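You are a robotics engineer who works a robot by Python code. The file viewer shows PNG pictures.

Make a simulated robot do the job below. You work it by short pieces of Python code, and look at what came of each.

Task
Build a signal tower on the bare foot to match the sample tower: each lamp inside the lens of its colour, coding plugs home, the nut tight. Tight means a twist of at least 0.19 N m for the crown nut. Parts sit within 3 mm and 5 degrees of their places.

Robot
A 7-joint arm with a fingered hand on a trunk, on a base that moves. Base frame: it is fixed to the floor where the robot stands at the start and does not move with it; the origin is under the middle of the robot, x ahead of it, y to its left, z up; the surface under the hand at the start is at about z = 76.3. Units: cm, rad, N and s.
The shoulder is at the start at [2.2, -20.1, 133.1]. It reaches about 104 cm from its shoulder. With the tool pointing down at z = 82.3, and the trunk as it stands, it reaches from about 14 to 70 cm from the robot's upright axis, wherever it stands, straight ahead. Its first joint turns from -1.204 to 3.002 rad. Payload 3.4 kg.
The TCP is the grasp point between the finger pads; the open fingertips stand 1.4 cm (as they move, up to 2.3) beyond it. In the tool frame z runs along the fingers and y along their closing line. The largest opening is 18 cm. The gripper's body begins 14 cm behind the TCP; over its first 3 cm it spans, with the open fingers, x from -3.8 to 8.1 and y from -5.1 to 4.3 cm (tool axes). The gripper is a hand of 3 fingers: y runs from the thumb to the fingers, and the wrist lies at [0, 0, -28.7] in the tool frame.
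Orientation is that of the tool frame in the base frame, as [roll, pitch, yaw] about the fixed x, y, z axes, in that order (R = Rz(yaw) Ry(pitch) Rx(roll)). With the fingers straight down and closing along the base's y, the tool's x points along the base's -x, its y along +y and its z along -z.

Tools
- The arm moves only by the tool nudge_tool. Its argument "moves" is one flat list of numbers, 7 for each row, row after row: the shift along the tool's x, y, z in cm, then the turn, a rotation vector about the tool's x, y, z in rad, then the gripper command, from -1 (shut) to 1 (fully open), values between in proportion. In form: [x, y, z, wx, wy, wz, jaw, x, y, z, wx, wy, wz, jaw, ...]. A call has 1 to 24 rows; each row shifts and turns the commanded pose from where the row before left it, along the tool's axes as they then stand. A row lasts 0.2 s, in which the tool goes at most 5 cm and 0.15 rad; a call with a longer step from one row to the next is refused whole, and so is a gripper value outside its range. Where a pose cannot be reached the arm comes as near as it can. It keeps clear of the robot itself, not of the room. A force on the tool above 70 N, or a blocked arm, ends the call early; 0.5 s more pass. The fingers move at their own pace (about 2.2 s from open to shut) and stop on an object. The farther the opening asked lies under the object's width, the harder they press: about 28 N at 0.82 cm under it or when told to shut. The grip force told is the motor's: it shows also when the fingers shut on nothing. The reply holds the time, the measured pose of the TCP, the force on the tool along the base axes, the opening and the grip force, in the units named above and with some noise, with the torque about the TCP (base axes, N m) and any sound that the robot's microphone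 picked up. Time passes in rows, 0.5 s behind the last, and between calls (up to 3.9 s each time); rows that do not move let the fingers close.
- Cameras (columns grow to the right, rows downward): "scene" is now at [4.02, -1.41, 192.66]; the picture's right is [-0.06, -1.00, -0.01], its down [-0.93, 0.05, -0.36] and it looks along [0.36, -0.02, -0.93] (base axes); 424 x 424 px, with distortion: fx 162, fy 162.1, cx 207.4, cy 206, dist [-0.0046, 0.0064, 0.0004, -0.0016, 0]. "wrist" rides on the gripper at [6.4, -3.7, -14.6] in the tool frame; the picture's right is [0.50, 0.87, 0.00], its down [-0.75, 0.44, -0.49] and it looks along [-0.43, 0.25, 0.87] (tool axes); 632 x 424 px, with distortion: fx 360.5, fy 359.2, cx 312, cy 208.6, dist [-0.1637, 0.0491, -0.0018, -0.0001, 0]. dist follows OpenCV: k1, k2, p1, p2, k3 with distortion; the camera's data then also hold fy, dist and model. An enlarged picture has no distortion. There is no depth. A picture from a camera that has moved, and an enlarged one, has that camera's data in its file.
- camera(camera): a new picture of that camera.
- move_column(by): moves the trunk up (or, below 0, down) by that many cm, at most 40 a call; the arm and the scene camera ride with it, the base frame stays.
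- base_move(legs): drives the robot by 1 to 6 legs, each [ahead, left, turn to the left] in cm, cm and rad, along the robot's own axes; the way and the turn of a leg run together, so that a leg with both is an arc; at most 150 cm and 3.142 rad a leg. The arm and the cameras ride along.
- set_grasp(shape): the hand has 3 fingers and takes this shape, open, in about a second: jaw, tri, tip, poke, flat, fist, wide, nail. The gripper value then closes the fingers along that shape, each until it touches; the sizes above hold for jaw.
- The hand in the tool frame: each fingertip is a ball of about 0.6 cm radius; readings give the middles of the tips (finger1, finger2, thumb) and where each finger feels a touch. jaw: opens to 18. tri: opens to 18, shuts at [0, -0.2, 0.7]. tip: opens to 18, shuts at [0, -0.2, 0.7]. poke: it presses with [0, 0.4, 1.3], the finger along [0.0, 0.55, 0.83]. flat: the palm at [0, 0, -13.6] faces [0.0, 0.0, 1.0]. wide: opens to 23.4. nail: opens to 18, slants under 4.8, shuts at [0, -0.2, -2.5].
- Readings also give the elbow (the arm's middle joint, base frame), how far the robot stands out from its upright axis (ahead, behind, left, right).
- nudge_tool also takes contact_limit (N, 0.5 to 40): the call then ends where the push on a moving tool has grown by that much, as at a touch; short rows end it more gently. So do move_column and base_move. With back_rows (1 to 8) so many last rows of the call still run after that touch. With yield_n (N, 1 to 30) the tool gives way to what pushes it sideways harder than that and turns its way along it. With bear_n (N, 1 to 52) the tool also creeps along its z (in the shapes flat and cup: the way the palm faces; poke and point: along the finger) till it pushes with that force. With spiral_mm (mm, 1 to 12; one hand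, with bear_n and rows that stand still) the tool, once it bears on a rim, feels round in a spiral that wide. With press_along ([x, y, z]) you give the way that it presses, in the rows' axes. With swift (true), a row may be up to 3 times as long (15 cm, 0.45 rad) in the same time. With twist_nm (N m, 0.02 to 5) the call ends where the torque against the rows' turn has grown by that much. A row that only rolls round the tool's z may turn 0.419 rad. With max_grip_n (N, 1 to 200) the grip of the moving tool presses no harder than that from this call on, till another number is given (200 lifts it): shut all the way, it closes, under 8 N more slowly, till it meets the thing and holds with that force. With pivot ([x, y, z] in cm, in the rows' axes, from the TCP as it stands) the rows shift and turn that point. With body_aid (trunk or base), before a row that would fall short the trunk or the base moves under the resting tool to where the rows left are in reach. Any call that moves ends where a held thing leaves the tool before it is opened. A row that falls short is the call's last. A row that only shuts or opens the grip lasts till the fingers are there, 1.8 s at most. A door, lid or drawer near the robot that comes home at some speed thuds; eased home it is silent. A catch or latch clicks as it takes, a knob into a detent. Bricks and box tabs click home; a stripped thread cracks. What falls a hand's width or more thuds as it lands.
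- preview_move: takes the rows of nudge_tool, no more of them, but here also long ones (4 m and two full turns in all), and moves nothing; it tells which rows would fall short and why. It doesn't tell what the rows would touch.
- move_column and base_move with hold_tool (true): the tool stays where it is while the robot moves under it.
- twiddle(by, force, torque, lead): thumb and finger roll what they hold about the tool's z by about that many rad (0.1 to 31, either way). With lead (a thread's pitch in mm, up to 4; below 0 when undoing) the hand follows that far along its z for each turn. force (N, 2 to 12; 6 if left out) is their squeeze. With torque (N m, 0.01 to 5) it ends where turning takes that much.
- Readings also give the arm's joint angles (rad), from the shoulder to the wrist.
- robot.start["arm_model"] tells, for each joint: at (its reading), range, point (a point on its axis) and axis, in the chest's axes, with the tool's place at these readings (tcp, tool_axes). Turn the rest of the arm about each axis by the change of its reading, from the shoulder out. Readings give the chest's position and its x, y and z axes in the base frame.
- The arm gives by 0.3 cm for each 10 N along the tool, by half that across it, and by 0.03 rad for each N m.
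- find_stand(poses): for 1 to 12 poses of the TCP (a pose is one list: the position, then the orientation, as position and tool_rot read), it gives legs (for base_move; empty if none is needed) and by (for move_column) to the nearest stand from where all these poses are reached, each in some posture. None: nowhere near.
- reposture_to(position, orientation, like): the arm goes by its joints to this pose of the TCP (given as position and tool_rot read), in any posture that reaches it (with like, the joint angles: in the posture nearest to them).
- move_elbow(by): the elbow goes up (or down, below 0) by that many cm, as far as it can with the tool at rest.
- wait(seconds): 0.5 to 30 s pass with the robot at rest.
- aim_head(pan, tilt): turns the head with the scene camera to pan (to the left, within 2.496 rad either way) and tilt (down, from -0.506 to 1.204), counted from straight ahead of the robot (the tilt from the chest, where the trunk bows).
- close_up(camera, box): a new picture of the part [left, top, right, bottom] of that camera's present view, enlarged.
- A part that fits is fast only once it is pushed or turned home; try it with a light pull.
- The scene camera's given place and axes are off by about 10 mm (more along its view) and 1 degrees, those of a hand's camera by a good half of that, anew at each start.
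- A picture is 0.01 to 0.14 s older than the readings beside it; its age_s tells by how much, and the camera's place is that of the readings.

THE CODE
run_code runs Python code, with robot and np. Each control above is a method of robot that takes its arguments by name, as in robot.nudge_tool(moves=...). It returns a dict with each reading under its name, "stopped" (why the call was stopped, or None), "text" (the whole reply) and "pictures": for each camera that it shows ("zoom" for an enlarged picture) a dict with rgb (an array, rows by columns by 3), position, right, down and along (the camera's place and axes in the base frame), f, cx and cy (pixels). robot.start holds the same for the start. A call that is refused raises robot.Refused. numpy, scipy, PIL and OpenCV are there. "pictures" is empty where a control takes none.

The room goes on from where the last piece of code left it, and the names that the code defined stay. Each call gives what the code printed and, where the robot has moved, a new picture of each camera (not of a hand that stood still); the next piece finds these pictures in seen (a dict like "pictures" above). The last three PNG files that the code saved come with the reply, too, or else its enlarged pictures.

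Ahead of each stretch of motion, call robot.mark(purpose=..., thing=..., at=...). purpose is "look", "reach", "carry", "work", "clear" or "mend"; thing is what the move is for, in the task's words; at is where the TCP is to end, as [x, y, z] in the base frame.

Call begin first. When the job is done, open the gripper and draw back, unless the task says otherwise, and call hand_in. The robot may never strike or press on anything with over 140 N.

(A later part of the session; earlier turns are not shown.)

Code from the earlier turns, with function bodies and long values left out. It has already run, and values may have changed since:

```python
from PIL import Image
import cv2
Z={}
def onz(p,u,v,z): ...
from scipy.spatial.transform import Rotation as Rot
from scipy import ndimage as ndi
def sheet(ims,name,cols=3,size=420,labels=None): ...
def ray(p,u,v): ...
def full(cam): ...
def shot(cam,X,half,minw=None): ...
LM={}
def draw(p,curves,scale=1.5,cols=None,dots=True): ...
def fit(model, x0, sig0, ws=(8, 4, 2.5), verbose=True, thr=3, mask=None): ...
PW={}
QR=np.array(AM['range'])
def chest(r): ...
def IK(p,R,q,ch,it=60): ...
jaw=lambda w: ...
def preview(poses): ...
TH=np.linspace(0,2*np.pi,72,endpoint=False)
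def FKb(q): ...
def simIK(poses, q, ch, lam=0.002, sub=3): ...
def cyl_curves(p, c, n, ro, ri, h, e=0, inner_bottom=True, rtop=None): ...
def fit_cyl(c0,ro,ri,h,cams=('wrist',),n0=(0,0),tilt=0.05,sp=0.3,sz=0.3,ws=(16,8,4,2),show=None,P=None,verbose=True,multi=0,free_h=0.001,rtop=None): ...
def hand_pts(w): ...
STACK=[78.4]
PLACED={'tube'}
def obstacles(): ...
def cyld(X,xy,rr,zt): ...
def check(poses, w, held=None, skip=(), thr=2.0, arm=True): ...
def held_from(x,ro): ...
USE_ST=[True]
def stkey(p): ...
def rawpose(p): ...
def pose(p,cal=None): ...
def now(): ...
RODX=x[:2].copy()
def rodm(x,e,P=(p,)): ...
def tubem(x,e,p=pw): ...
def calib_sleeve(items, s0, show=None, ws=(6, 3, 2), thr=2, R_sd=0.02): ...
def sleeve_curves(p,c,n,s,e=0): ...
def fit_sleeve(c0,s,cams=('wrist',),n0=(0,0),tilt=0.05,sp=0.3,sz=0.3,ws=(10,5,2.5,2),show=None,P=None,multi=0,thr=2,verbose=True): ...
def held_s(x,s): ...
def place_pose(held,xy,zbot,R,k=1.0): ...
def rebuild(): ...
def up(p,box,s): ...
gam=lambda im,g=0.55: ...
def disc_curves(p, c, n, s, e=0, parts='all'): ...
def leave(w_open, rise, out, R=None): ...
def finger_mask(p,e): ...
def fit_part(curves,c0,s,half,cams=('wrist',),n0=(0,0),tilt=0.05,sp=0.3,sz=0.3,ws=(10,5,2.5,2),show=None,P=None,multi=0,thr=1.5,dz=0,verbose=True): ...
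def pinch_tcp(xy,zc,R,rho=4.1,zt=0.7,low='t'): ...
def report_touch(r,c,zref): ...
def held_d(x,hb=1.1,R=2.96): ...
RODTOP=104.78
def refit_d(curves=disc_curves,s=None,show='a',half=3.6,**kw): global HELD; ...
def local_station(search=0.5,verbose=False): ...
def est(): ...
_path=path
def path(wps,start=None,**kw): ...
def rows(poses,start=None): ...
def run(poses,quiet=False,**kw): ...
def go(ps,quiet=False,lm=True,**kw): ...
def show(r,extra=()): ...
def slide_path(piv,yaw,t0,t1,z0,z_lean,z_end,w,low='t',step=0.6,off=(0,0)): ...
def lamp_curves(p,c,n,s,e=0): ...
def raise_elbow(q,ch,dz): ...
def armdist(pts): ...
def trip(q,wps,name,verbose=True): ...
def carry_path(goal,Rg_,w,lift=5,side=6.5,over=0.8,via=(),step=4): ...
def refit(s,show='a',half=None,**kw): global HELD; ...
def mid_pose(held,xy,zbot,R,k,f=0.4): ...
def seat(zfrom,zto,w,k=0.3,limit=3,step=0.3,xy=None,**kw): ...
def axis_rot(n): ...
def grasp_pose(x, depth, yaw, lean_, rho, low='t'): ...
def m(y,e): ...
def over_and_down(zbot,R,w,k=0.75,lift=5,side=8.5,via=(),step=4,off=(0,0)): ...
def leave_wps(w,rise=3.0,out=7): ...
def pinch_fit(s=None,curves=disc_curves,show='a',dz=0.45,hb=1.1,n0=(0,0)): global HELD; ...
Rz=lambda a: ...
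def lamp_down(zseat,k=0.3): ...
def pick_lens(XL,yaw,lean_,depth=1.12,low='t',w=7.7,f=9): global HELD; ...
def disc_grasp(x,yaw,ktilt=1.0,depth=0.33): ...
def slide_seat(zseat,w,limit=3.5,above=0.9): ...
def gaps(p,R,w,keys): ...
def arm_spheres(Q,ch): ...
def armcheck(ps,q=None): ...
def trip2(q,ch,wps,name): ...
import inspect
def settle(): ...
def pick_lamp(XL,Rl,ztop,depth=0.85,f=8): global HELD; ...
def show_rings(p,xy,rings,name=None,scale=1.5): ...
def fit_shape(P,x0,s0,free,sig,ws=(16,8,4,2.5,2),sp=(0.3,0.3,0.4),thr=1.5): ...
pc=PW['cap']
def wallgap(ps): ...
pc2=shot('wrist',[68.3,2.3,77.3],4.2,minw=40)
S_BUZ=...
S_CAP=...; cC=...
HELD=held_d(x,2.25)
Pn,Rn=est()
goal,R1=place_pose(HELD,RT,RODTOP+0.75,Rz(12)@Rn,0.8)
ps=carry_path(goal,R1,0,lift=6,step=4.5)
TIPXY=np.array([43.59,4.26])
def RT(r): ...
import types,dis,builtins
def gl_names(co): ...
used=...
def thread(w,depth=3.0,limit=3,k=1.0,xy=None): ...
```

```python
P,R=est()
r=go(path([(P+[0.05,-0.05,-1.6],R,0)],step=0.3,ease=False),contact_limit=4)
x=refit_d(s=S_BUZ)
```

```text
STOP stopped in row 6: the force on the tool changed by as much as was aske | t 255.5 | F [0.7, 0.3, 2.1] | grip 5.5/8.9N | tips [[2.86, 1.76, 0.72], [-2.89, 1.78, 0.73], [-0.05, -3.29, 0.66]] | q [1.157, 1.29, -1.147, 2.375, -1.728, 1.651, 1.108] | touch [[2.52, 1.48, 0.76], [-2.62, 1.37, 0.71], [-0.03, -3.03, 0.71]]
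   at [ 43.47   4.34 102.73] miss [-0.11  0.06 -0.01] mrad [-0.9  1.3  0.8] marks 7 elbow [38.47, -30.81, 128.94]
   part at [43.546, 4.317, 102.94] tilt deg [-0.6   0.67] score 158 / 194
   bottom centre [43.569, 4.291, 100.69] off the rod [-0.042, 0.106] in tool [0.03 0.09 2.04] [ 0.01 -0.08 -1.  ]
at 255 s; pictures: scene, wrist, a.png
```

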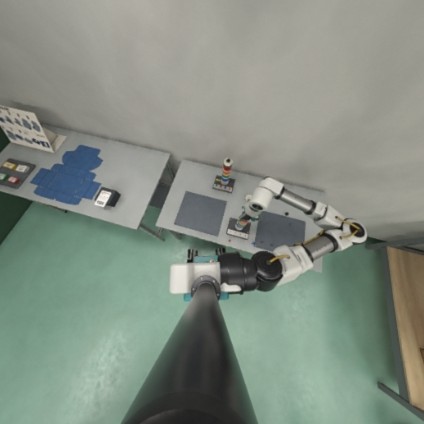

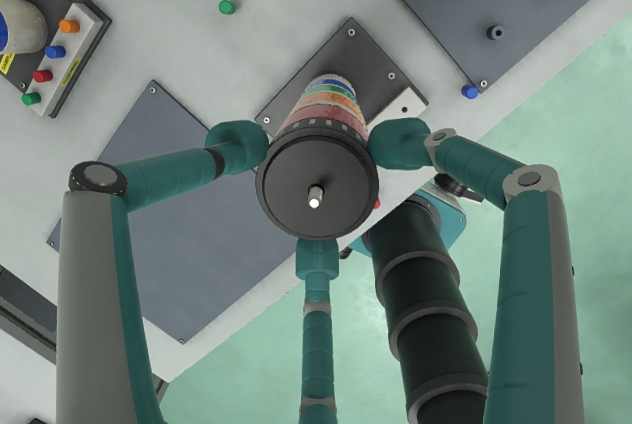

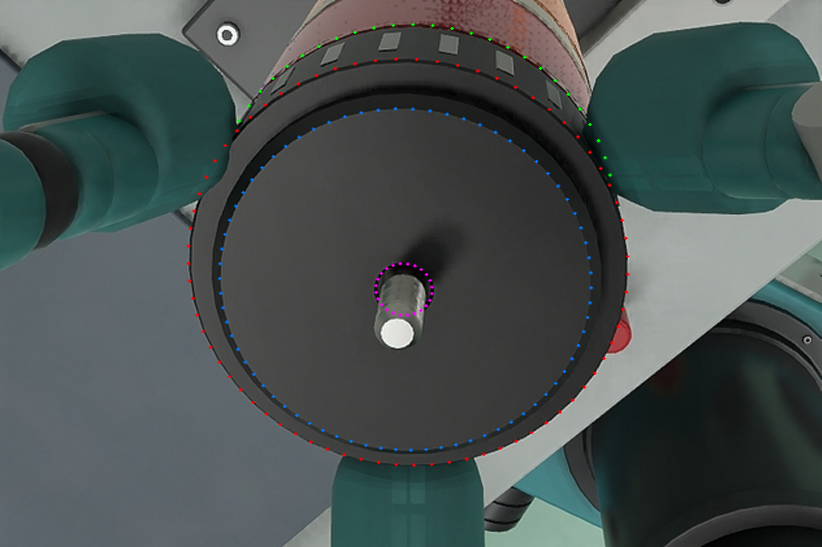

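```python
P,R=est()
robot.mark(purpose='clear',thing='buzzer',at=[float(P[0]),float(P[1]),107.5])
r=run([(P,R,7.7)])
local_station()
x=fit_part(disc_curves,np.r_[TIPXY,102.9],S_BUZ,3.8,tilt=0.05,multi=0.1,ws=(8,4,2.5,2),show='a')
STACK[0]=103.4
full('scene')
p1=shot('scene',np.r_[RODX,100],7,minw=24); Image.fromarray(cv2.resize(p1['rgb'],None,fx=2,fy=2,interpolation=cv2.INTER_CUBIC)).save('b.png')
p2=shot('wrist',np.r_[RODX+[2,-1.5],100.5],2.2,minw=40); Image.fromarray(p2['rgb']).save('c.png')
Z['plugG_w']=shot('wrist',[58.3,5.1,78],2.2,minw=40); Z['plugB_w']=shot('wrist',[34.4,-7.9,78],2.2,minw=40)
```

```text
t 256.7 | F [0.6, 0.3, -0.1] | grip 7.62/0.0N | tips [[3.8, 2.3, 0.68], [-3.82, 2.21, 0.73], [0.03, -4.49, 0.63]] | q [1.155, 1.29, -1.147, 2.374, -1.728, 1.651, 1.107] | mean force [-0.22, 0.16, 0.3]
   part at [43.543, 4.318, 102.932] tilt deg [-0.61  0.63] score 176 / 194
at 257 s; pictures: scene, wrist, a.png, b.png, c.png
```

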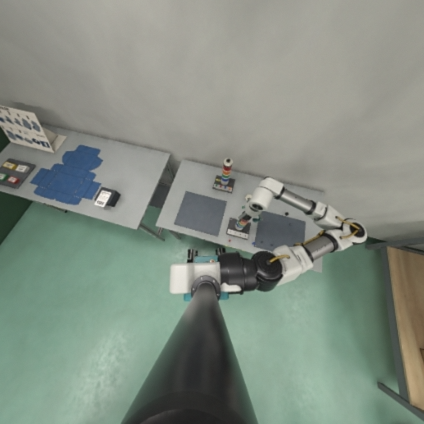

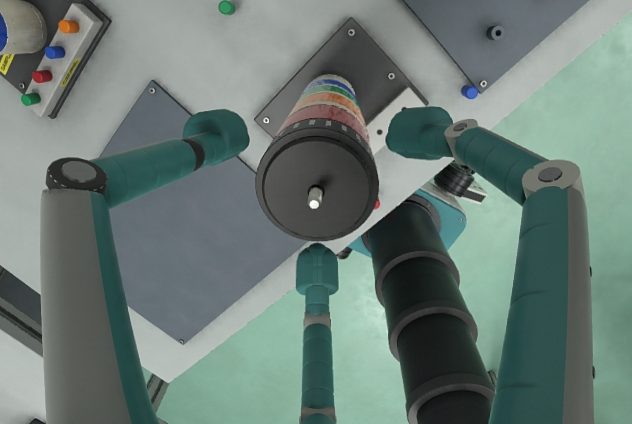

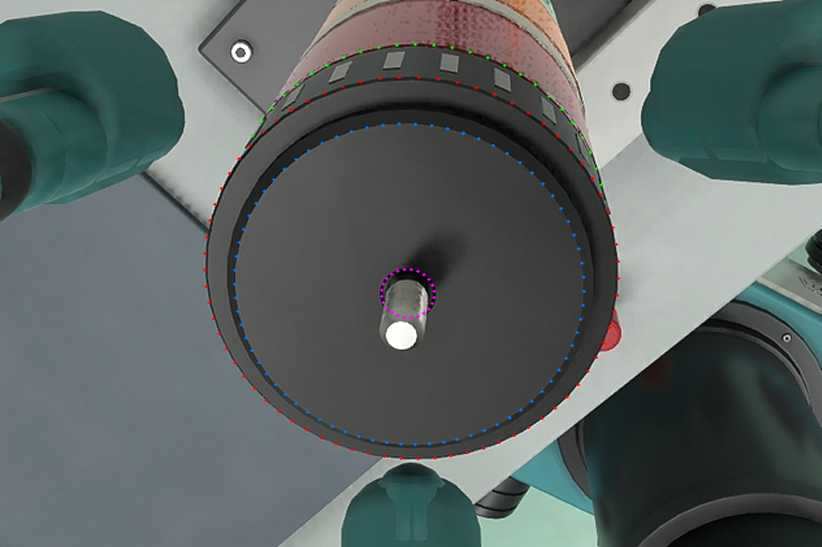

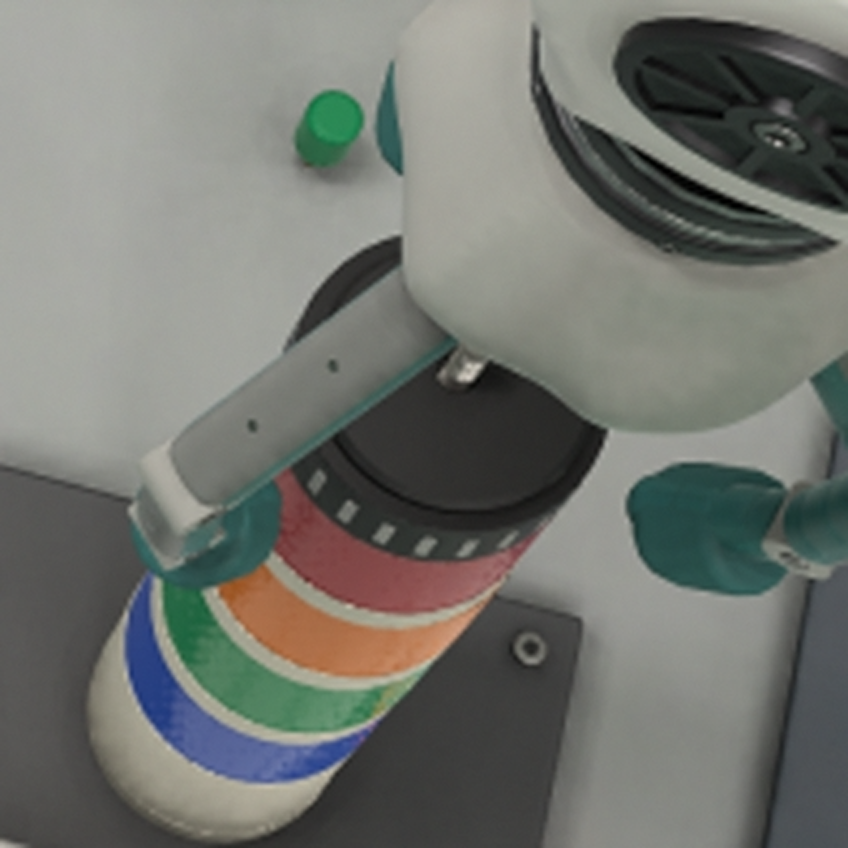

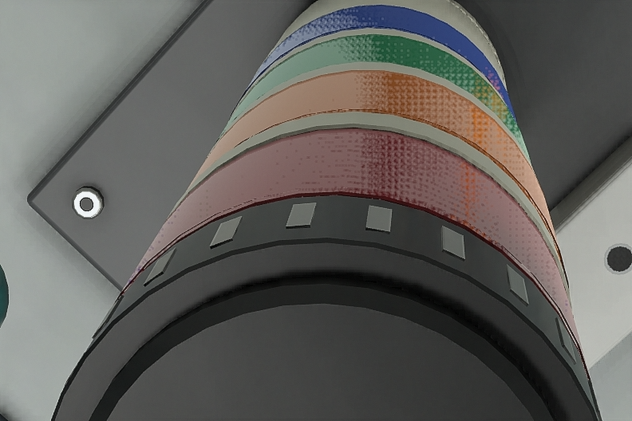

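```python
P,R=est()
xc=np.r_[cC[:2],77.15,0,0]
g,Rg_=disc_grasp(xc,107,depth=0.15)
ps=path([(P+[0,0,5.0],R,7.7),(np.array([52.5,4,106.5]),R,7.7),(g+[-1,0,8],Rg_,7.8),(g+[0,0,2.6],Rg_,7.8)],step=4.5,blend=2.0)
check(ps,7.7,arm=False); q=armcheck(ps+[(g,Rg_,7.7)]); wallgap(ps); preview(ps)
robot.mark(purpose='reach',thing='cap',at=[float(v) for v in g])
r=go(ps)
pw=shot('wrist',cC,4.0,minw=40); pw['ws']=1
cC,S_CAP=fit_shape([pw,pc2,pc],cC,S_CAP,[0,1,2,3,6],[0.03,0.05,0.03,0.05,0.02],ws=(8,5,3,2,2),sp=(0.2,0.2,0.2))
print(cC,S_CAP)
xc=fit_part(disc_curves,cC,S_CAP,4.0,tilt=0.01,multi=0.15,ws=(8,4,3,2),show='b',P=[pw])
Z['plugG_w2']=shot('wrist',[58.3,5.1,78],2.2,minw=40); Z['plugO_w2']=shot('wrist',[71,-8,78],2.2,minw=40)
```

```text
clearances under 2.0: {'stack': '0.7@0', 'cap': '1.6@11'} 
arm: q [ 0.94  0.91 -1.27  1.22 -1.86  1.25  0.34] elbow [ 44. -21. 119.] gap rod 16.5 stack 14.8 sample 13.4 err 0.0 margin 0.15
wall gap arm 11.2 hand 13.4
12 rows: every row is in reach | fingertips at the last pose, as now bent (base frame): [[67.3, -1.9, 79.6], [65.0, 5.4, 79.6], [72.6, 3.7, 79.6]]
t 259.6 | F [0.1, -0.5, 0.8] | grip 7.82/0.1N | tips [[3.91, 2.2, 0.66], [-3.91, 2.31, 0.67], [0.03, -4.49, 0.63]] | q [0.951, 0.935, -1.234, 1.292, -1.876, 1.3, 0.389]
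   at [67.99  2.41 80.04] miss [-0.23  0.17 -0.26] mrad [ 1.8  2.  -2.1] marks 4 elbow [43.36, -21.38, 119.47]
fit [68.22, 2.237, 77.064, 2.941, 1.013, 2.641, 0.305, 0.353] n 548 in 500 med 0.25
[68.22  2.24 77.06] [2.94 1.01 2.64 0.31 0.   0.31 0.35]
   part at [68.21, 2.249, 77.024] tilt deg [ 0.24 -0.11] score 168 / 194
at 260 s; pictures: scene, wrist, b.png
```

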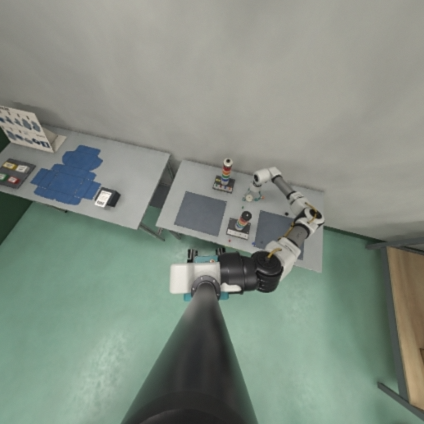

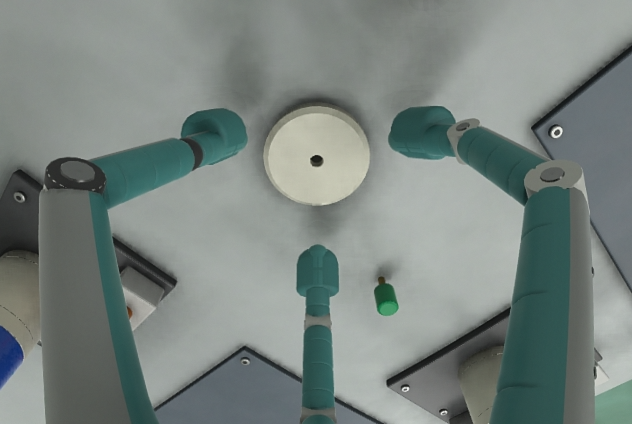

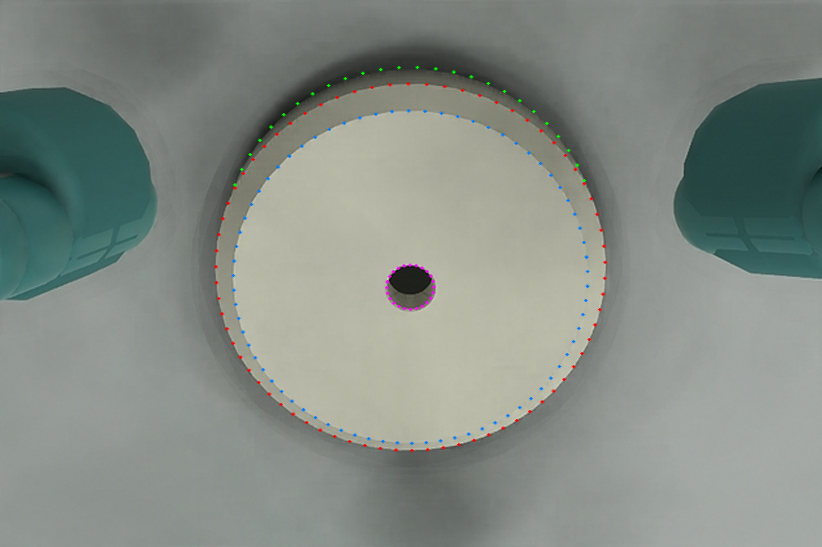

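```python
xg=np.r_[xc[:2],77.05,0,0]
g,Rg_=disc_grasp(xg,107,depth=0.3)
ps=path([(g+[0,0,0.7],Rg_,7.3)],step=1.0,ease=False)+path([(g,Rg_,7.3)],start=(g+[0,0,0.7],Rg_),step=0.18,ease=False)
r=go(ps,contact_limit=2)
print(g, r.get('touch'))
xc=fit_part(disc_curves,xc[:3],S_CAP,4.0,tilt=0.01,multi=0.1,ws=(8,4,3,2),show='b')
P,R=now(); print((np.array(r['fingertips'])@R.T+P).round(2))
```

```text
t 261.6 | F [0.0, 0.7, 0.9] | grip 7.32/0.1N | tips [[3.68, 2.14, 0.71], [-3.66, 2.21, 0.63], [0.02, -4.35, 0.66]] | q [0.925, 0.908, -1.239, 1.23, -1.883, 1.258, 0.36]
   at [68.35  2.25 77.58] miss [0.14 0.   0.13] mrad [ 2.6 -0.1 -1.9] marks 2 elbow [43.85, -20.73, 118.32]
[68.21  2.25 77.45] None
   part at [68.212, 2.252, 77.037] tilt deg [ 0.02 -0.05] score 158 / 194
[[67.38 -1.89 76.86]
 [65.18  5.11 76.95]
 [72.52  3.5  76.92]]
at 262 s; pictures: scene, wrist, b.png
```

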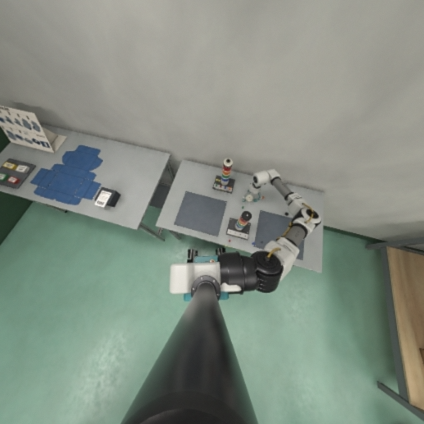

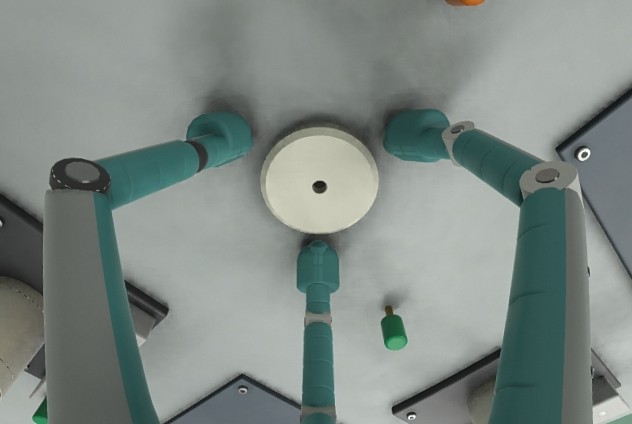

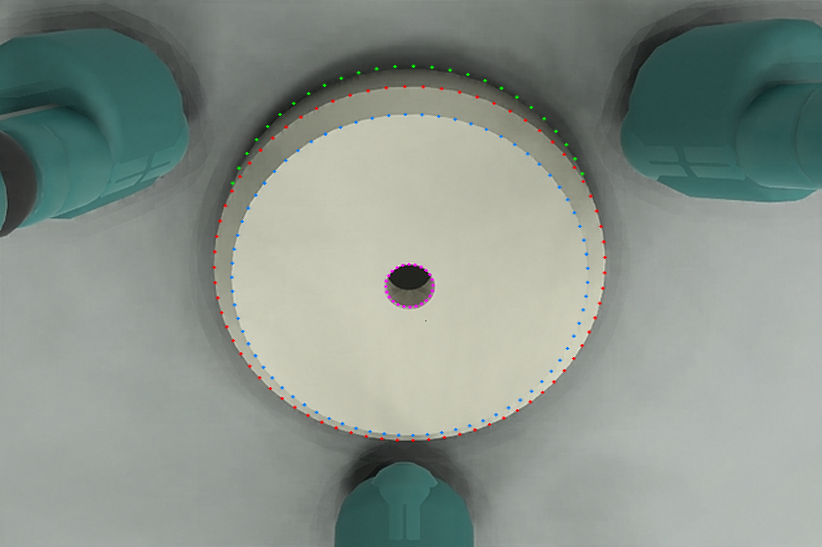

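```python
Pe,Re=est(); P,R=now()
g2=Pe+np.r_[xc[:2]-P[:2],-0.13]
r=go([(g2,Rg_,7.3)],contact_limit=2.5)
Pe,Re=est()
r=go([(Pe,Re,0.0)],max_grip_n=9)
x=fit_part(disc_curves,xc[:3],S_CAP,3.8,tilt=0.08,multi=0.12,ws=(8,4,3,2),show='a'); report_touch(r,x,x[2]-0.9)
HELD=held_d(x,0.9,2.94); print(HELD)
```

```text
t 262.1 | F [-0.1, 0.0, -0.1] | grip 7.32/0.0N | tips [[3.68, 2.14, 0.71], [-3.66, 2.21, 0.63], [0.02, -4.35, 0.66]] | q [0.923, 0.908, -1.239, 1.232, -1.883, 1.257, 0.361]
   at [68.26  2.27 77.47] miss [0.12 0.01 0.09] mrad [ 4.2  1.4 -1.9] marks 2 elbow [43.85, -20.73, 118.32]
t 263.6 | F [0.2, -0.5, -0.2] | grip 5.39/9.3N | tips [[2.88, 1.69, 0.68], [-2.9, 1.72, 0.77], [-0.02, -3.27, 0.76]] | q [0.923, 0.909, -1.239, 1.232, -1.883, 1.257, 0.361] | mean force [0.2, 0.05, -0.08] | touch [[2.51, 1.65, 0.68], [-2.62, 1.47, 0.67], [-0.04, -2.84, 0.68]]
   at [68.25  2.22 77.47] miss [ 0.07 -0.03  0.06] mrad [ 1.9  1.3 -1.2] marks 3 elbow [43.31, -20.63, 118.52]
   part at [68.133, 2.186, 77.012] tilt deg [-0.23 -0.22] score 144 / 194
   fingertips radius [3.28 3.32 3.39] height [0.67 0.6  0.59]
   touch radius [2.93 2.95 2.96] height [0.67 0.7  0.68]
(array([0.  , 0.12, 1.36]), array([-0.  ,  0.01, -1.  ]), 2.94, 0.9)
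at 264 s; pictures: scene, wrist, a.png
```

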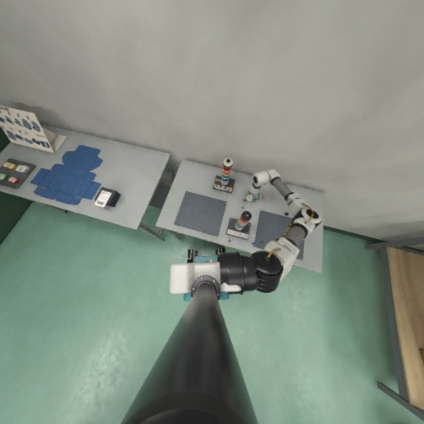

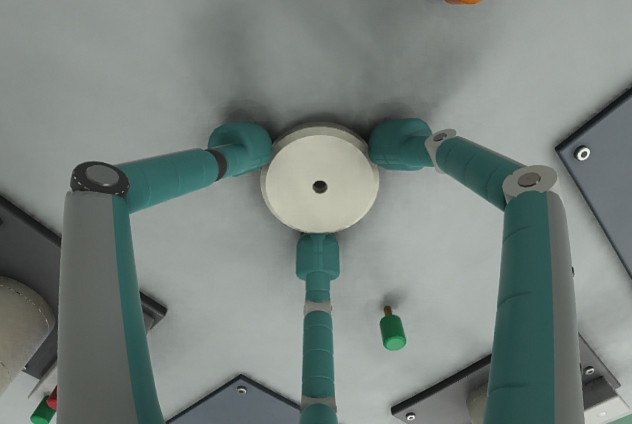

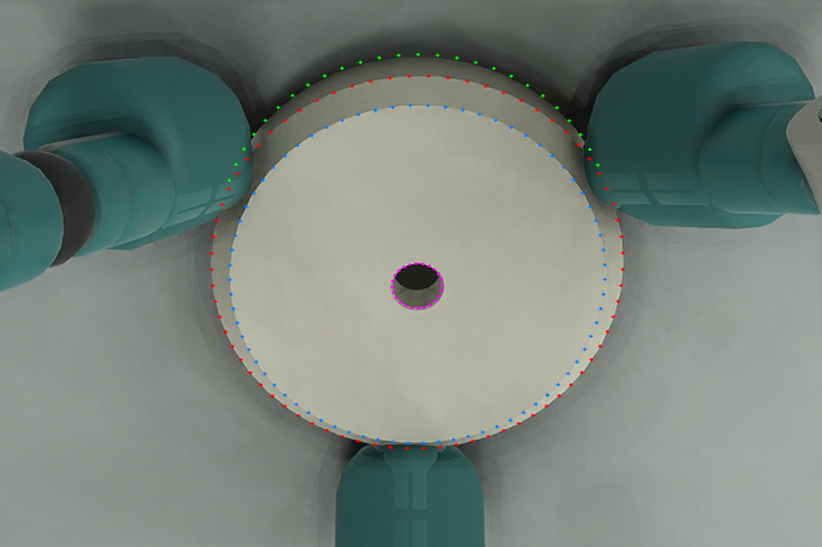

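```python
PLACED.add('cap')
Z['plugG_w3']=shot('wrist',[58.3,5.1,77.7],2.2,minw=40)
Pn,Rn=est()
goal,R1=place_pose(HELD,TIPXY+[-0.02,0.02],RODTOP+0.6,Rn,0.7)
ps=carry_path(goal,R1,0,lift=5,step=4.5)
check(ps,5.6,HELD,arm=False); armcheck(ps); preview(ps)
robot.mark(purpose='carry',thing='cap',at=[float(RODX[0]),float(RODX[1]),104.4])
r=go(ps,max_grip_n=9)
x=refit_d(s=S_CAP)
```

```text
clearances under 2.0: {'held-rod': '1.7@9', 'stack': '1.9@10', 'held-stack': '2.0@10'} 
arm: q [ 1.18  1.29 -1.07  2.29 -1.57  1.73  1.02] elbow [ 38. -31. 130.] gap rod 16.9 stack 15.4 sample 13.6 err 0.0 margin 0.23
11 rows: every row is in reach | fingertips at the last pose, as now bent (base frame): [[43.0, 1.1, 106.1], [41.3, 6.6, 106.1], [46.8, 5.3, 106.1]]
t 266.4 | F [-0.7, 0.2, -0.5] | grip 5.43/8.7N | tips [[2.88, 1.69, 0.68], [-2.9, 1.72, 0.77], [-0.02, -3.27, 0.76]] | q [1.208, 1.26, -1.073, 2.292, -1.562, 1.756, 1.049] | touch [[2.44, 1.58, 0.7], [-2.61, 1.5, 0.75], [0.03, -2.79, 0.78]]
   at [ 43.7    4.28 106.88] miss [ 0.01 -0.04  0.15] mrad [-1.1 -2.4  6.2] marks 8 elbow [38.93, -29.75, 129.82]
   part at [43.579, 4.241, 106.435] tilt deg [-0.52 -0.01] score 135 / 194
   bottom centre [43.587, 4.241, 105.535] off the rod [-0.024, 0.056] in tool [-0.    0.12  1.35] [-0.    0.01 -1.  ]
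at 266 s; pictures: scene, wrist, a.png
```

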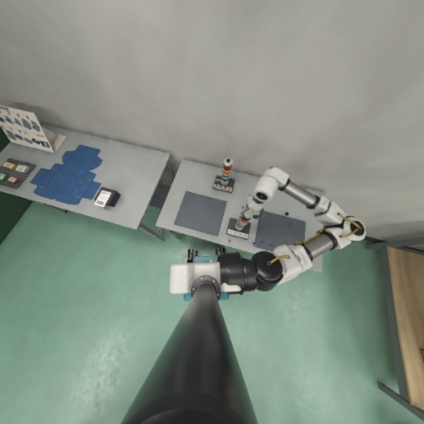

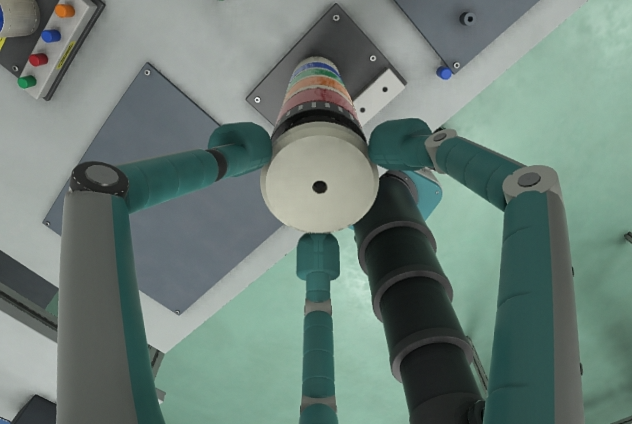

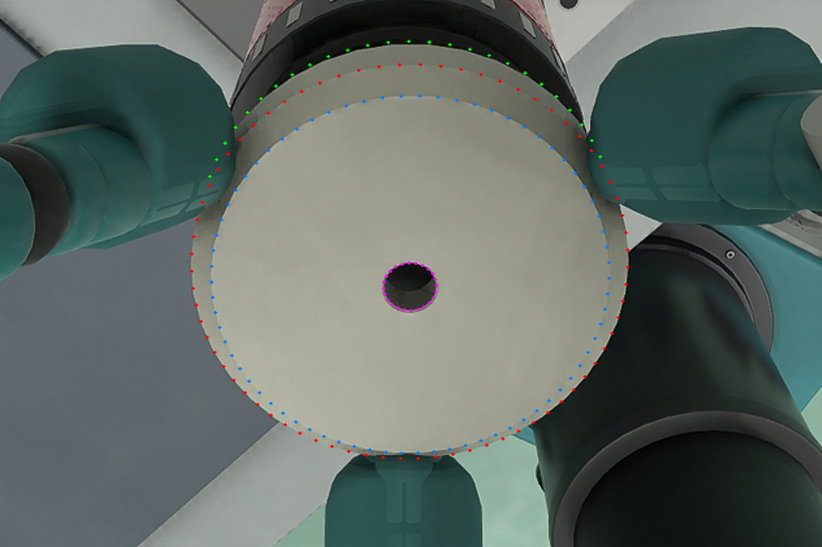

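```python
r=thread(0,2.4,limit=3,k=0.6,xy=np.array([43.57,4.28]))
x=refit_d(s=S_CAP)
```

```text
STOP stopped in row 8: the force on the tool changed by as much as was aske | t 268.8 | F [0.9, 0.0, 0.1] | grip 5.46/9.2N | tips [[2.88, 1.69, 0.68], [-2.9, 1.72, 0.77], [-0.02, -3.27, 0.76]] | q [1.155, 1.265, -1.1, 2.292, -1.62, 1.707, 1.04] | touch [[2.52, 1.49, 0.64], [-2.59, 1.51, 0.65], [0.05, -2.71, 0.71]]
   at [ 43.6    4.39 104.17] miss [-0.09  0.07 -0.  ] mrad [-2.7 -2.1  0.9] marks 7 elbow [38.83, -30.14, 128.75]
   part at [43.506, 4.357, 103.713] tilt deg [ 0.24 -0.07] score 122 / 194
   bottom centre [43.502, 4.358, 102.813] off the rod [-0.11, 0.173] in tool [-0.    0.09  1.36] [ 0.  0. -1.]
at 269 s; pictures: scene, wrist, a.png
```

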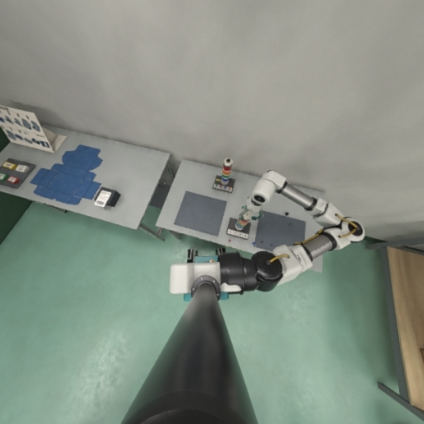

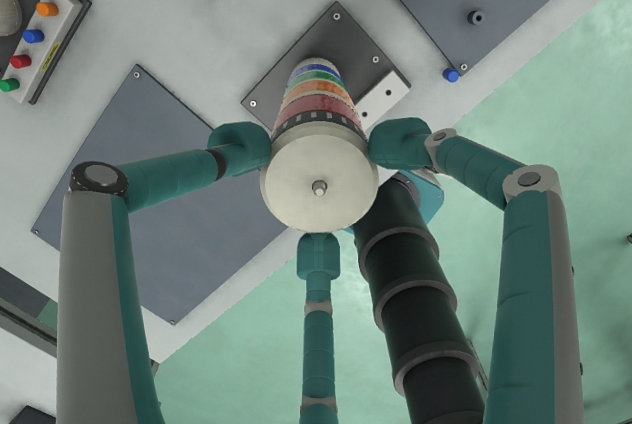

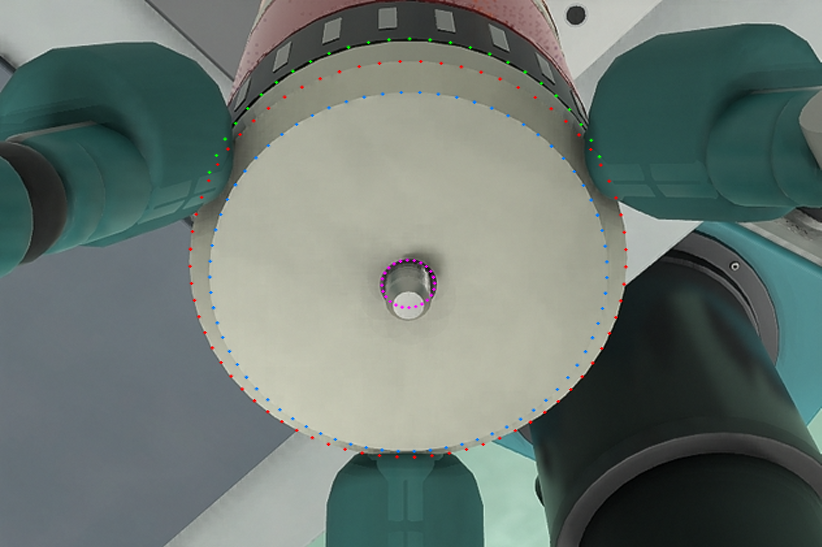

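```python
P,R=est()
robot.mark(purpose='clear',thing='cap',at=[float(P[0]),float(P[1]),107.5])
r=run([(P,R,7.3)])
local_station()
x=fit_part(disc_curves,np.r_[43.53,4.33,103.75],S_CAP,3.8,tilt=0.05,multi=0.1,ws=(8,4,2.5,2),show='a')
STACK[0]=104.2
Z['cap_on']=shot('wrist',np.r_[43.53,4.33,104.5],1.2,minw=40); Image.fromarray(Z['cap_on']['rgb']).save('b.png')
Z['plugB_w2']=shot('wrist',[34.4,-7.9,78],2.2,minw=40)
print(QR, r['text'][-700:]); print({k:LM[k] for k in LM if k[0]=='H'})
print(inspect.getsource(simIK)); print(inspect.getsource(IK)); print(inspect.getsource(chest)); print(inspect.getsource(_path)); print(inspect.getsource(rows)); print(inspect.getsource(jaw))
```

```text
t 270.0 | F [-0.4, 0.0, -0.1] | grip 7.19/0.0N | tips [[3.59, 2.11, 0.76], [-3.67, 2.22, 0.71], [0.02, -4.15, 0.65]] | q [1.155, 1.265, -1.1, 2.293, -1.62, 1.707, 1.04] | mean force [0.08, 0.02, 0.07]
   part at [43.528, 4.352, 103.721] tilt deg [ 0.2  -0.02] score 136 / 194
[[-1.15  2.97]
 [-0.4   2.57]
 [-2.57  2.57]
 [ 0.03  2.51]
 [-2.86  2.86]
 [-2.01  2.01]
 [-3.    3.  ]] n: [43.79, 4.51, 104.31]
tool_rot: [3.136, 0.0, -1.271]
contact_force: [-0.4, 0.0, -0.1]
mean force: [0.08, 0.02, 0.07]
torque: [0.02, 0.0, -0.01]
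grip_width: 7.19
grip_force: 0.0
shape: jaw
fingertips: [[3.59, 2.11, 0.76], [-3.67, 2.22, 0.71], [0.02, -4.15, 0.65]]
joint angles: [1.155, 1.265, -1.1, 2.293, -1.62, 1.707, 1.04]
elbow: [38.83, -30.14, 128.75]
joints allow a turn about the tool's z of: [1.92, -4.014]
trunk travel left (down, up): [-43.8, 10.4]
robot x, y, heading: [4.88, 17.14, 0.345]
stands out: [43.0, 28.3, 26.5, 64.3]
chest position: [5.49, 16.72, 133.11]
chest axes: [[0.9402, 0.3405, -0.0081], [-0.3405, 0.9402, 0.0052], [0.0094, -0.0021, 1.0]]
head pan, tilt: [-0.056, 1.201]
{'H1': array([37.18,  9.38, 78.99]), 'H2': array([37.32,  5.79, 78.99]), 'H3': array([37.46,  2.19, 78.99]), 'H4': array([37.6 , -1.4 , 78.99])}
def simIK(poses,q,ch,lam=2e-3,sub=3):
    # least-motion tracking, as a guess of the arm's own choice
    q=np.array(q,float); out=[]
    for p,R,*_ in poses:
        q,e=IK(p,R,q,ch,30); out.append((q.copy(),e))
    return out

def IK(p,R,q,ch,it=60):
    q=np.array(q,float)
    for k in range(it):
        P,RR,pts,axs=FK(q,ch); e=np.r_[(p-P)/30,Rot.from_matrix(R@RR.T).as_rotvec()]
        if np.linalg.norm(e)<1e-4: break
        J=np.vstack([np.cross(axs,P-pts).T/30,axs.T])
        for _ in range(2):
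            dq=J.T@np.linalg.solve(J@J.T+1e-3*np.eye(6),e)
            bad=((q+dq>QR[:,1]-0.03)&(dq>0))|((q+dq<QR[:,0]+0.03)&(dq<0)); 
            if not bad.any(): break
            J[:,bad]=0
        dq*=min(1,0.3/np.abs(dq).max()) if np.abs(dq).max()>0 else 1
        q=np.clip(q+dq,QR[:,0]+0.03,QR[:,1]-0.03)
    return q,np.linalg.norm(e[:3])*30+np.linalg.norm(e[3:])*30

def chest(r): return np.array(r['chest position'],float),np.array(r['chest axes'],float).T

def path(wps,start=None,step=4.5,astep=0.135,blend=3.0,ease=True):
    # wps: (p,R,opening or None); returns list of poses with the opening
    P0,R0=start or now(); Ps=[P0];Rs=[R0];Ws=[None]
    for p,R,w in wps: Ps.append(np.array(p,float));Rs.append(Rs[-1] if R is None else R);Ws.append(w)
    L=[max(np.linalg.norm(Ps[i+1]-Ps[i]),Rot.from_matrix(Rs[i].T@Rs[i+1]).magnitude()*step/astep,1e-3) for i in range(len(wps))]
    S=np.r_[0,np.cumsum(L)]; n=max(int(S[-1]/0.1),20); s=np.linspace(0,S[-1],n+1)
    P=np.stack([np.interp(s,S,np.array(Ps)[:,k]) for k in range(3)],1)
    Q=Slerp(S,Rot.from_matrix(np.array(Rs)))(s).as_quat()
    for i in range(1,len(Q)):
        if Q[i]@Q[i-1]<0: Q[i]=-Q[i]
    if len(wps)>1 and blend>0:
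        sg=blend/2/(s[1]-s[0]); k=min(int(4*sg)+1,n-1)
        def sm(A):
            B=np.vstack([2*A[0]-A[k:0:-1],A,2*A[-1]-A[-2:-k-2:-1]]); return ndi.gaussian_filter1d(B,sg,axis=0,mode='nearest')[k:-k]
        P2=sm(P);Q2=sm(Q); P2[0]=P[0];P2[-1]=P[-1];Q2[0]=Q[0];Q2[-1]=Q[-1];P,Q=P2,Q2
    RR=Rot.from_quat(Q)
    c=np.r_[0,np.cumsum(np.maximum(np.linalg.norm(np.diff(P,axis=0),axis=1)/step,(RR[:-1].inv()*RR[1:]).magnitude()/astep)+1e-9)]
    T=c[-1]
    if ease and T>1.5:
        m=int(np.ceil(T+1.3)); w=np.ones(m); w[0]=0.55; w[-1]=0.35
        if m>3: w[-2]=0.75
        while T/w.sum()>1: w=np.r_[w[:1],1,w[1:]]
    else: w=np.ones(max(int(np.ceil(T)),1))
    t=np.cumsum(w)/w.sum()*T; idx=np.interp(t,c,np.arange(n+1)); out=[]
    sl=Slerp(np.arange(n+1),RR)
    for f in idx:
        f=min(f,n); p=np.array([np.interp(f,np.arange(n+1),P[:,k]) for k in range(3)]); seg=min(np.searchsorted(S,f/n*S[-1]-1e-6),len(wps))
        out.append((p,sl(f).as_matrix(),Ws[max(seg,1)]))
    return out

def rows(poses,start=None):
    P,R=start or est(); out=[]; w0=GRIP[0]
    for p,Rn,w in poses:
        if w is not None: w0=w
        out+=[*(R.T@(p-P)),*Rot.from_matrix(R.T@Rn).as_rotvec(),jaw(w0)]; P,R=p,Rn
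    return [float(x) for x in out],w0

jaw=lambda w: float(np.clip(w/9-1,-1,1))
at 270 s; pictures: scene, wrist, a.png, b.png
```

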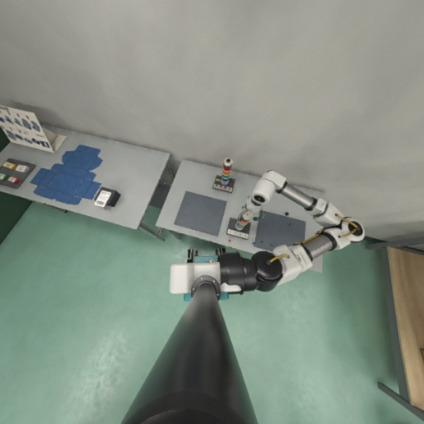

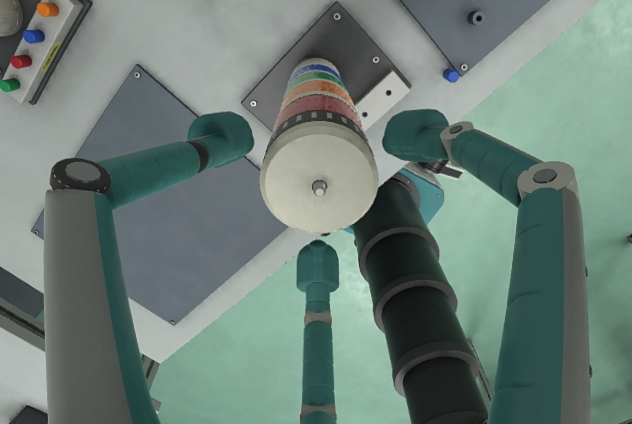

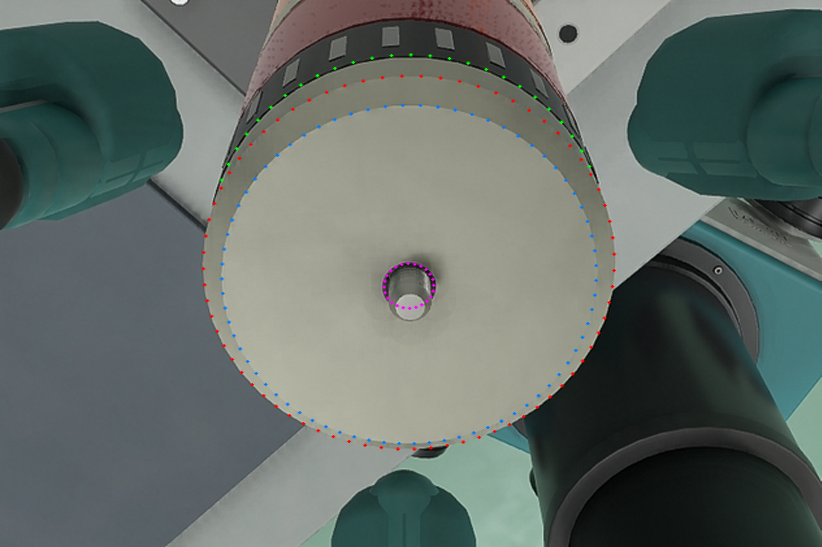

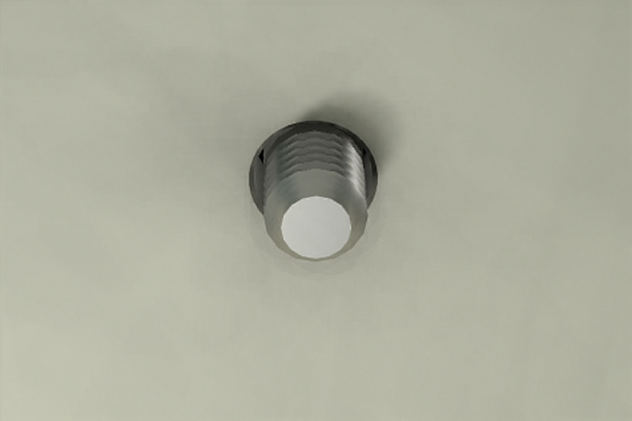

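```python
def plug_curves(p,c,n,s,e=0,pin=True):
    rh,hl,rp,pl,chf=s
    o,_=pose(p); v=o-c; a=v-n*(v@n); D=np.linalg.norm(a); a/=D; b=np.cross(n,a)
    ring=lambda cc,r,th: cc+r*(np.outer(np.cos(th+e),a)+np.outer(np.sin(th+e),b))
    def side(r,z0,z1,sg,k):
        t=np.arccos(r/D); u=r*(np.cos(t)*a+sg*np.sin(t)*b); return c+u-np.outer(np.linspace(z0,z1,k)+e,n)
    out=[ring(c-n*chf,rh,np.pi+np.linspace(-1.4,1.4,22)),ring(c-n*hl,rh,np.linspace(-1.3,1.3,20)),side(rh,chf+0.1,hl-0.1,1,10),side(rh,chf+0.1,hl-0.1,-1,10),ring(c,rh-chf,TH[::3])]
    if pin: out+=[side(rp,hl+0.7*pl,hl+pl-0.05,1,4),side(rp,hl+0.7*pl,hl+pl-0.05,-1,4),ring(c-n*(hl+pl),rp,np.linspace(-1.2,1.2,7))]
    return out
UP=np.array([0,0,1.])
PG=[PW['plug'],Z['plugG_w'],Z['plugG_w2'],Z['plugG_w3']]
for p in PG: p['ws']=1
S_PLUG=np.array([0.68,1.6,0.25,1.0,0.12])
# first the place alone, from the colour blobs
def blob(p,col):
    im=p['rgb'].astype(float); r_,g_,b_=im[...,0],im[...,1],im[...,2]
    m={'G':(g_>1.35*r_+10)&(g_>1.25*b_),'O':(r_>1.7*b_+15)&(r_>1.25*g_)&(g_>1.15*b_),'B':(b_>1.5*r_+10)&(b_>1.35*g_),'R':(r_>1.6*g_+15)&(r_>1.5*b_)}[col]
    lab,n=ndi.label(ndi.binary_opening(m,iterations=2)); H_,W_=m.shape
    cs=np.array(ndi.center_of_mass(m,lab,range(1,n+1))); ar=ndi.sum(m,lab,range(1,n+1))
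    k=np.argmax(ar/(1+np.hypot(cs[:,0]-H_/2,cs[:,1]-W_/2)/60)**2); return cs[k][::-1]
def tri(PP,col):
    A=np.zeros((3,3));b=np.zeros(3)
    for p in PP:
        o,d=ray(p,*blob(p,col)); d=d/np.linalg.norm(d); M=np.eye(3)-np.outer(d,d); A+=M; b+=M@o
    return np.linalg.solve(A,b)
cg=tri(PG,'G'); print('green middle',cg)
m=lambda x,e:[(p,a) for i,p in enumerate(PG) for a in plug_curves(p,x[:3]+(np.r_[x[8+2*i:10+2*i],0]),UP,x[3:8],e)]
x=fit(m,[*cg[:2],cg[2]+0.8,*S_PLUG,*np.zeros(8)],[.2,.2,.2,.05,.1,.03,.15,.02]+[0.04]*8,ws=(14,8,4,2.5,2),thr=2)
sheet([draw(q,[a for p,a in m(x,0) if p is q],1.3) for q in PG],'a',cols=2,size=750)
```

```text
green middle [58.23  5.27 78.37]
fit [58.229, 5.269, 79.131, 0.688, 1.63, 0.243, 1.236, -0.007, -0.001, 0.007, -0.009, 0.003, -0.0, -0.004, 0.015, -0.007] n 383 in 352 med 0.25
at 270 s; pictures: a.png
```

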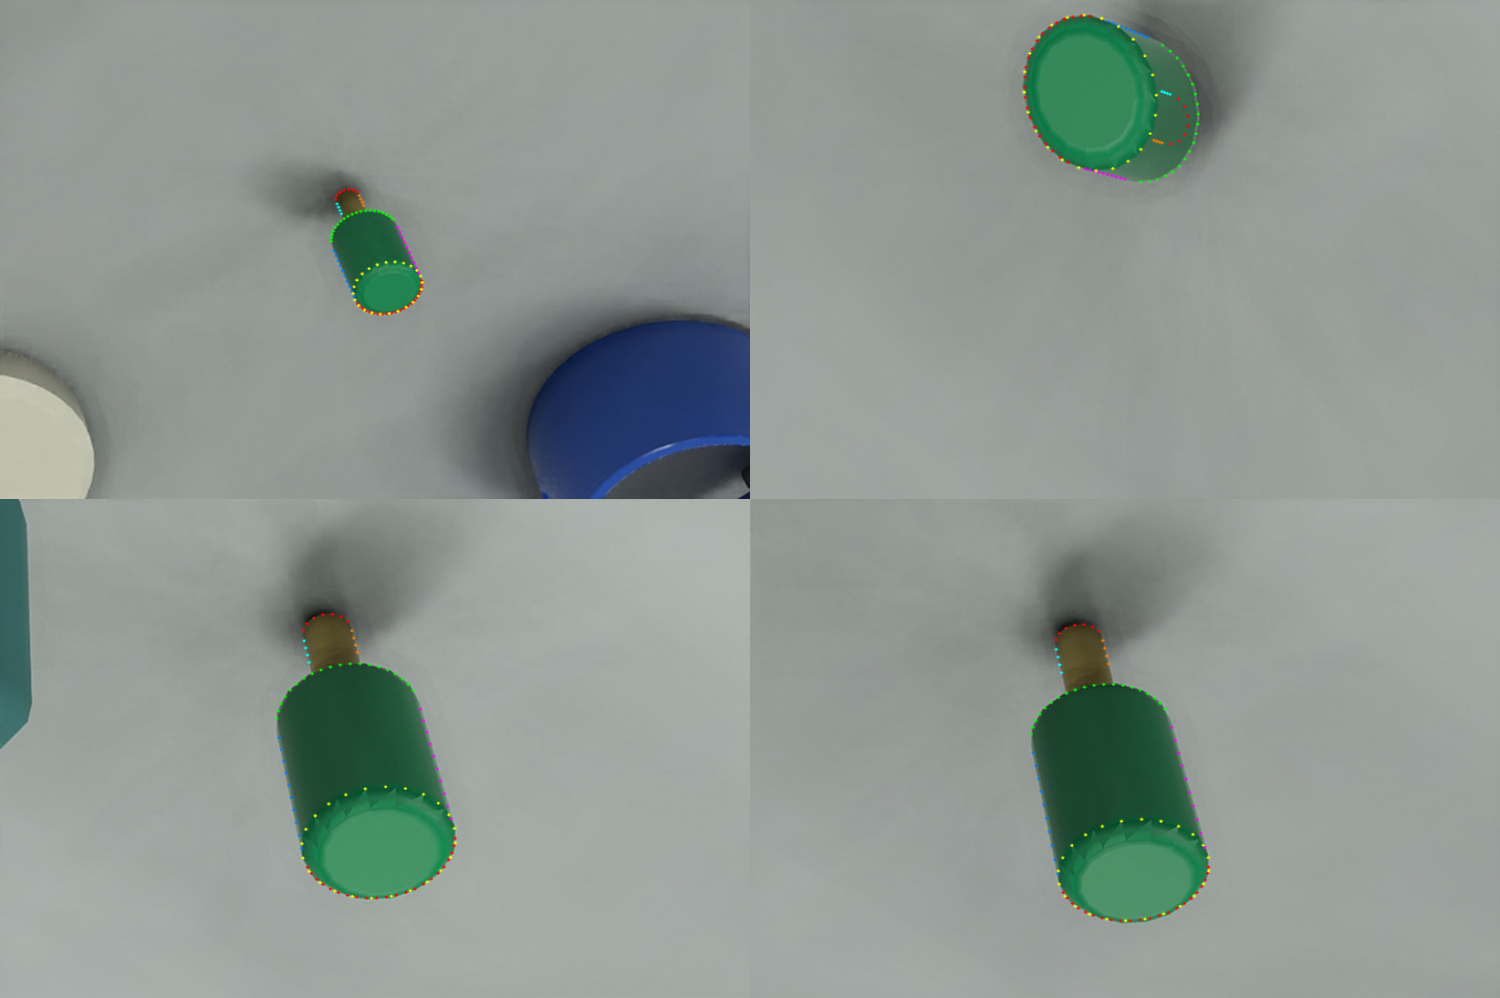

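```python
def plug_curves(p,c,n,s,e=0,pin=True):
    rh,hl,rp,pl,rt,ht=s
    o,_=pose(p); v=o-c; a=v-n*(v@n); D=np.linalg.norm(a); a/=D; b=np.cross(n,a)
    ring=lambda cc,r,th: cc+r*(np.outer(np.cos(th+e),a)+np.outer(np.sin(th+e),b))
    def side(r,z0,z1,sg,k):
        t=np.arccos(min(r/D,1)); u=r*(np.cos(t)*a+sg*np.sin(t)*b); return c+u-np.outer(np.linspace(z0,z1,k)+e,n)
    out=[ring(c,rh,np.pi+np.linspace(-1.4,1.4,22)),ring(c-n*hl,rh,np.linspace(-1.3,1.3,20)),side(rh,0.1,hl-0.1,1,10),side(rh,0.1,hl-0.1,-1,10),ring(c+n*ht,rt,np.linspace(-2.2,2.2,18))]
    if pin: out+=[side(rp,hl+0.75*pl,hl+pl-0.05,1,3),side(rp,hl+0.75*pl,hl+pl-0.05,-1,3),ring(c-n*(hl+pl),rp,np.linspace(-1.2,1.2,7))]
    return out
m=lambda x,e:[(p,a) for i,p in enumerate(PG) for a in plug_curves(p,x[:3]+(np.r_[x[9+2*i:11+2*i],0]),UP,x[3:9],e)]
x=fit(m,[58.23,5.27,79.13,0.688,1.63,0.243,1.23,0.52,0.14,*np.zeros(8)],[.1,.1,.1,.02,.05,.02,.05,.03,.04]+[0.04]*8,ws=(6,4,2.5,2),thr=1.2)
S_PLUG=x[3:9].copy(); PLUG={'G':x[:3].copy()}; ims=[draw(q,[a for p,a in m(x,0) if p is q],1.3) for q in PG[2:]]
Z['plugR_s']=shot('scene',[31.2,8.2,78],2.2,minw=20)
for k,PP in (('O',[Z['plugO_w'],Z['plugO_w2']]),('B',[Z['plugB_w'],Z['plugB_w2']]),('R',[Z['plugR_s']])):
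    PP=[p for p in PP if p is not None]
    c0=np.mean([onz(p,*blob(p,k),78.37) for p in PP],0)
    for p in PP: p['ws']=1 if p['cam']=='wrist' else 0.4
    m=lambda x,e:[(p,a) for p in PP for a in plug_curves(p,x[:3],UP,S_PLUG,e,pin=False)]
    x=fit(m,[*c0[:2],79.13],[.2,.2,.05],ws=(12,8,4,2.5,2),thr=2); PLUG[k]=x.copy()
    ims+=[cv2.resize(draw(q,plug_curves(q,x,UP,S_PLUG),1.3),(822,547)) for q in PP]
sheet([cv2.resize(i,(822,547)) for i in ims],'a',cols=3,size=520); print(PLUG,S_PLUG)
```

```text
fit [58.229, 5.271, 79.136, 0.687, 1.638, 0.243, 1.235, 0.522, 0.111, -0.001, 0.007, -0.007, 0.005, -0.001, -0.006, 0.01, -0.007] n 354 in 335 med 0.23
fit [71.048, -7.81, 79.102] n 80 in 70 med 0.28
fit [34.285, -8.06, 79.15] n 160 in 134 med 0.5
fit [31.022, 8.201, 79.129] n 80 in 80 med 0.05
{'G': array([58.23,  5.27, 79.14]), 'O': array([71.05, -7.81, 79.1 ]), 'B': array([34.28, -8.06, 79.15]), 'R': array([31.02,  8.2 , 79.13])} [0.69 1.64 0.24 1.24 0.52 0.11]
at 270 s; pictures: a.png
```

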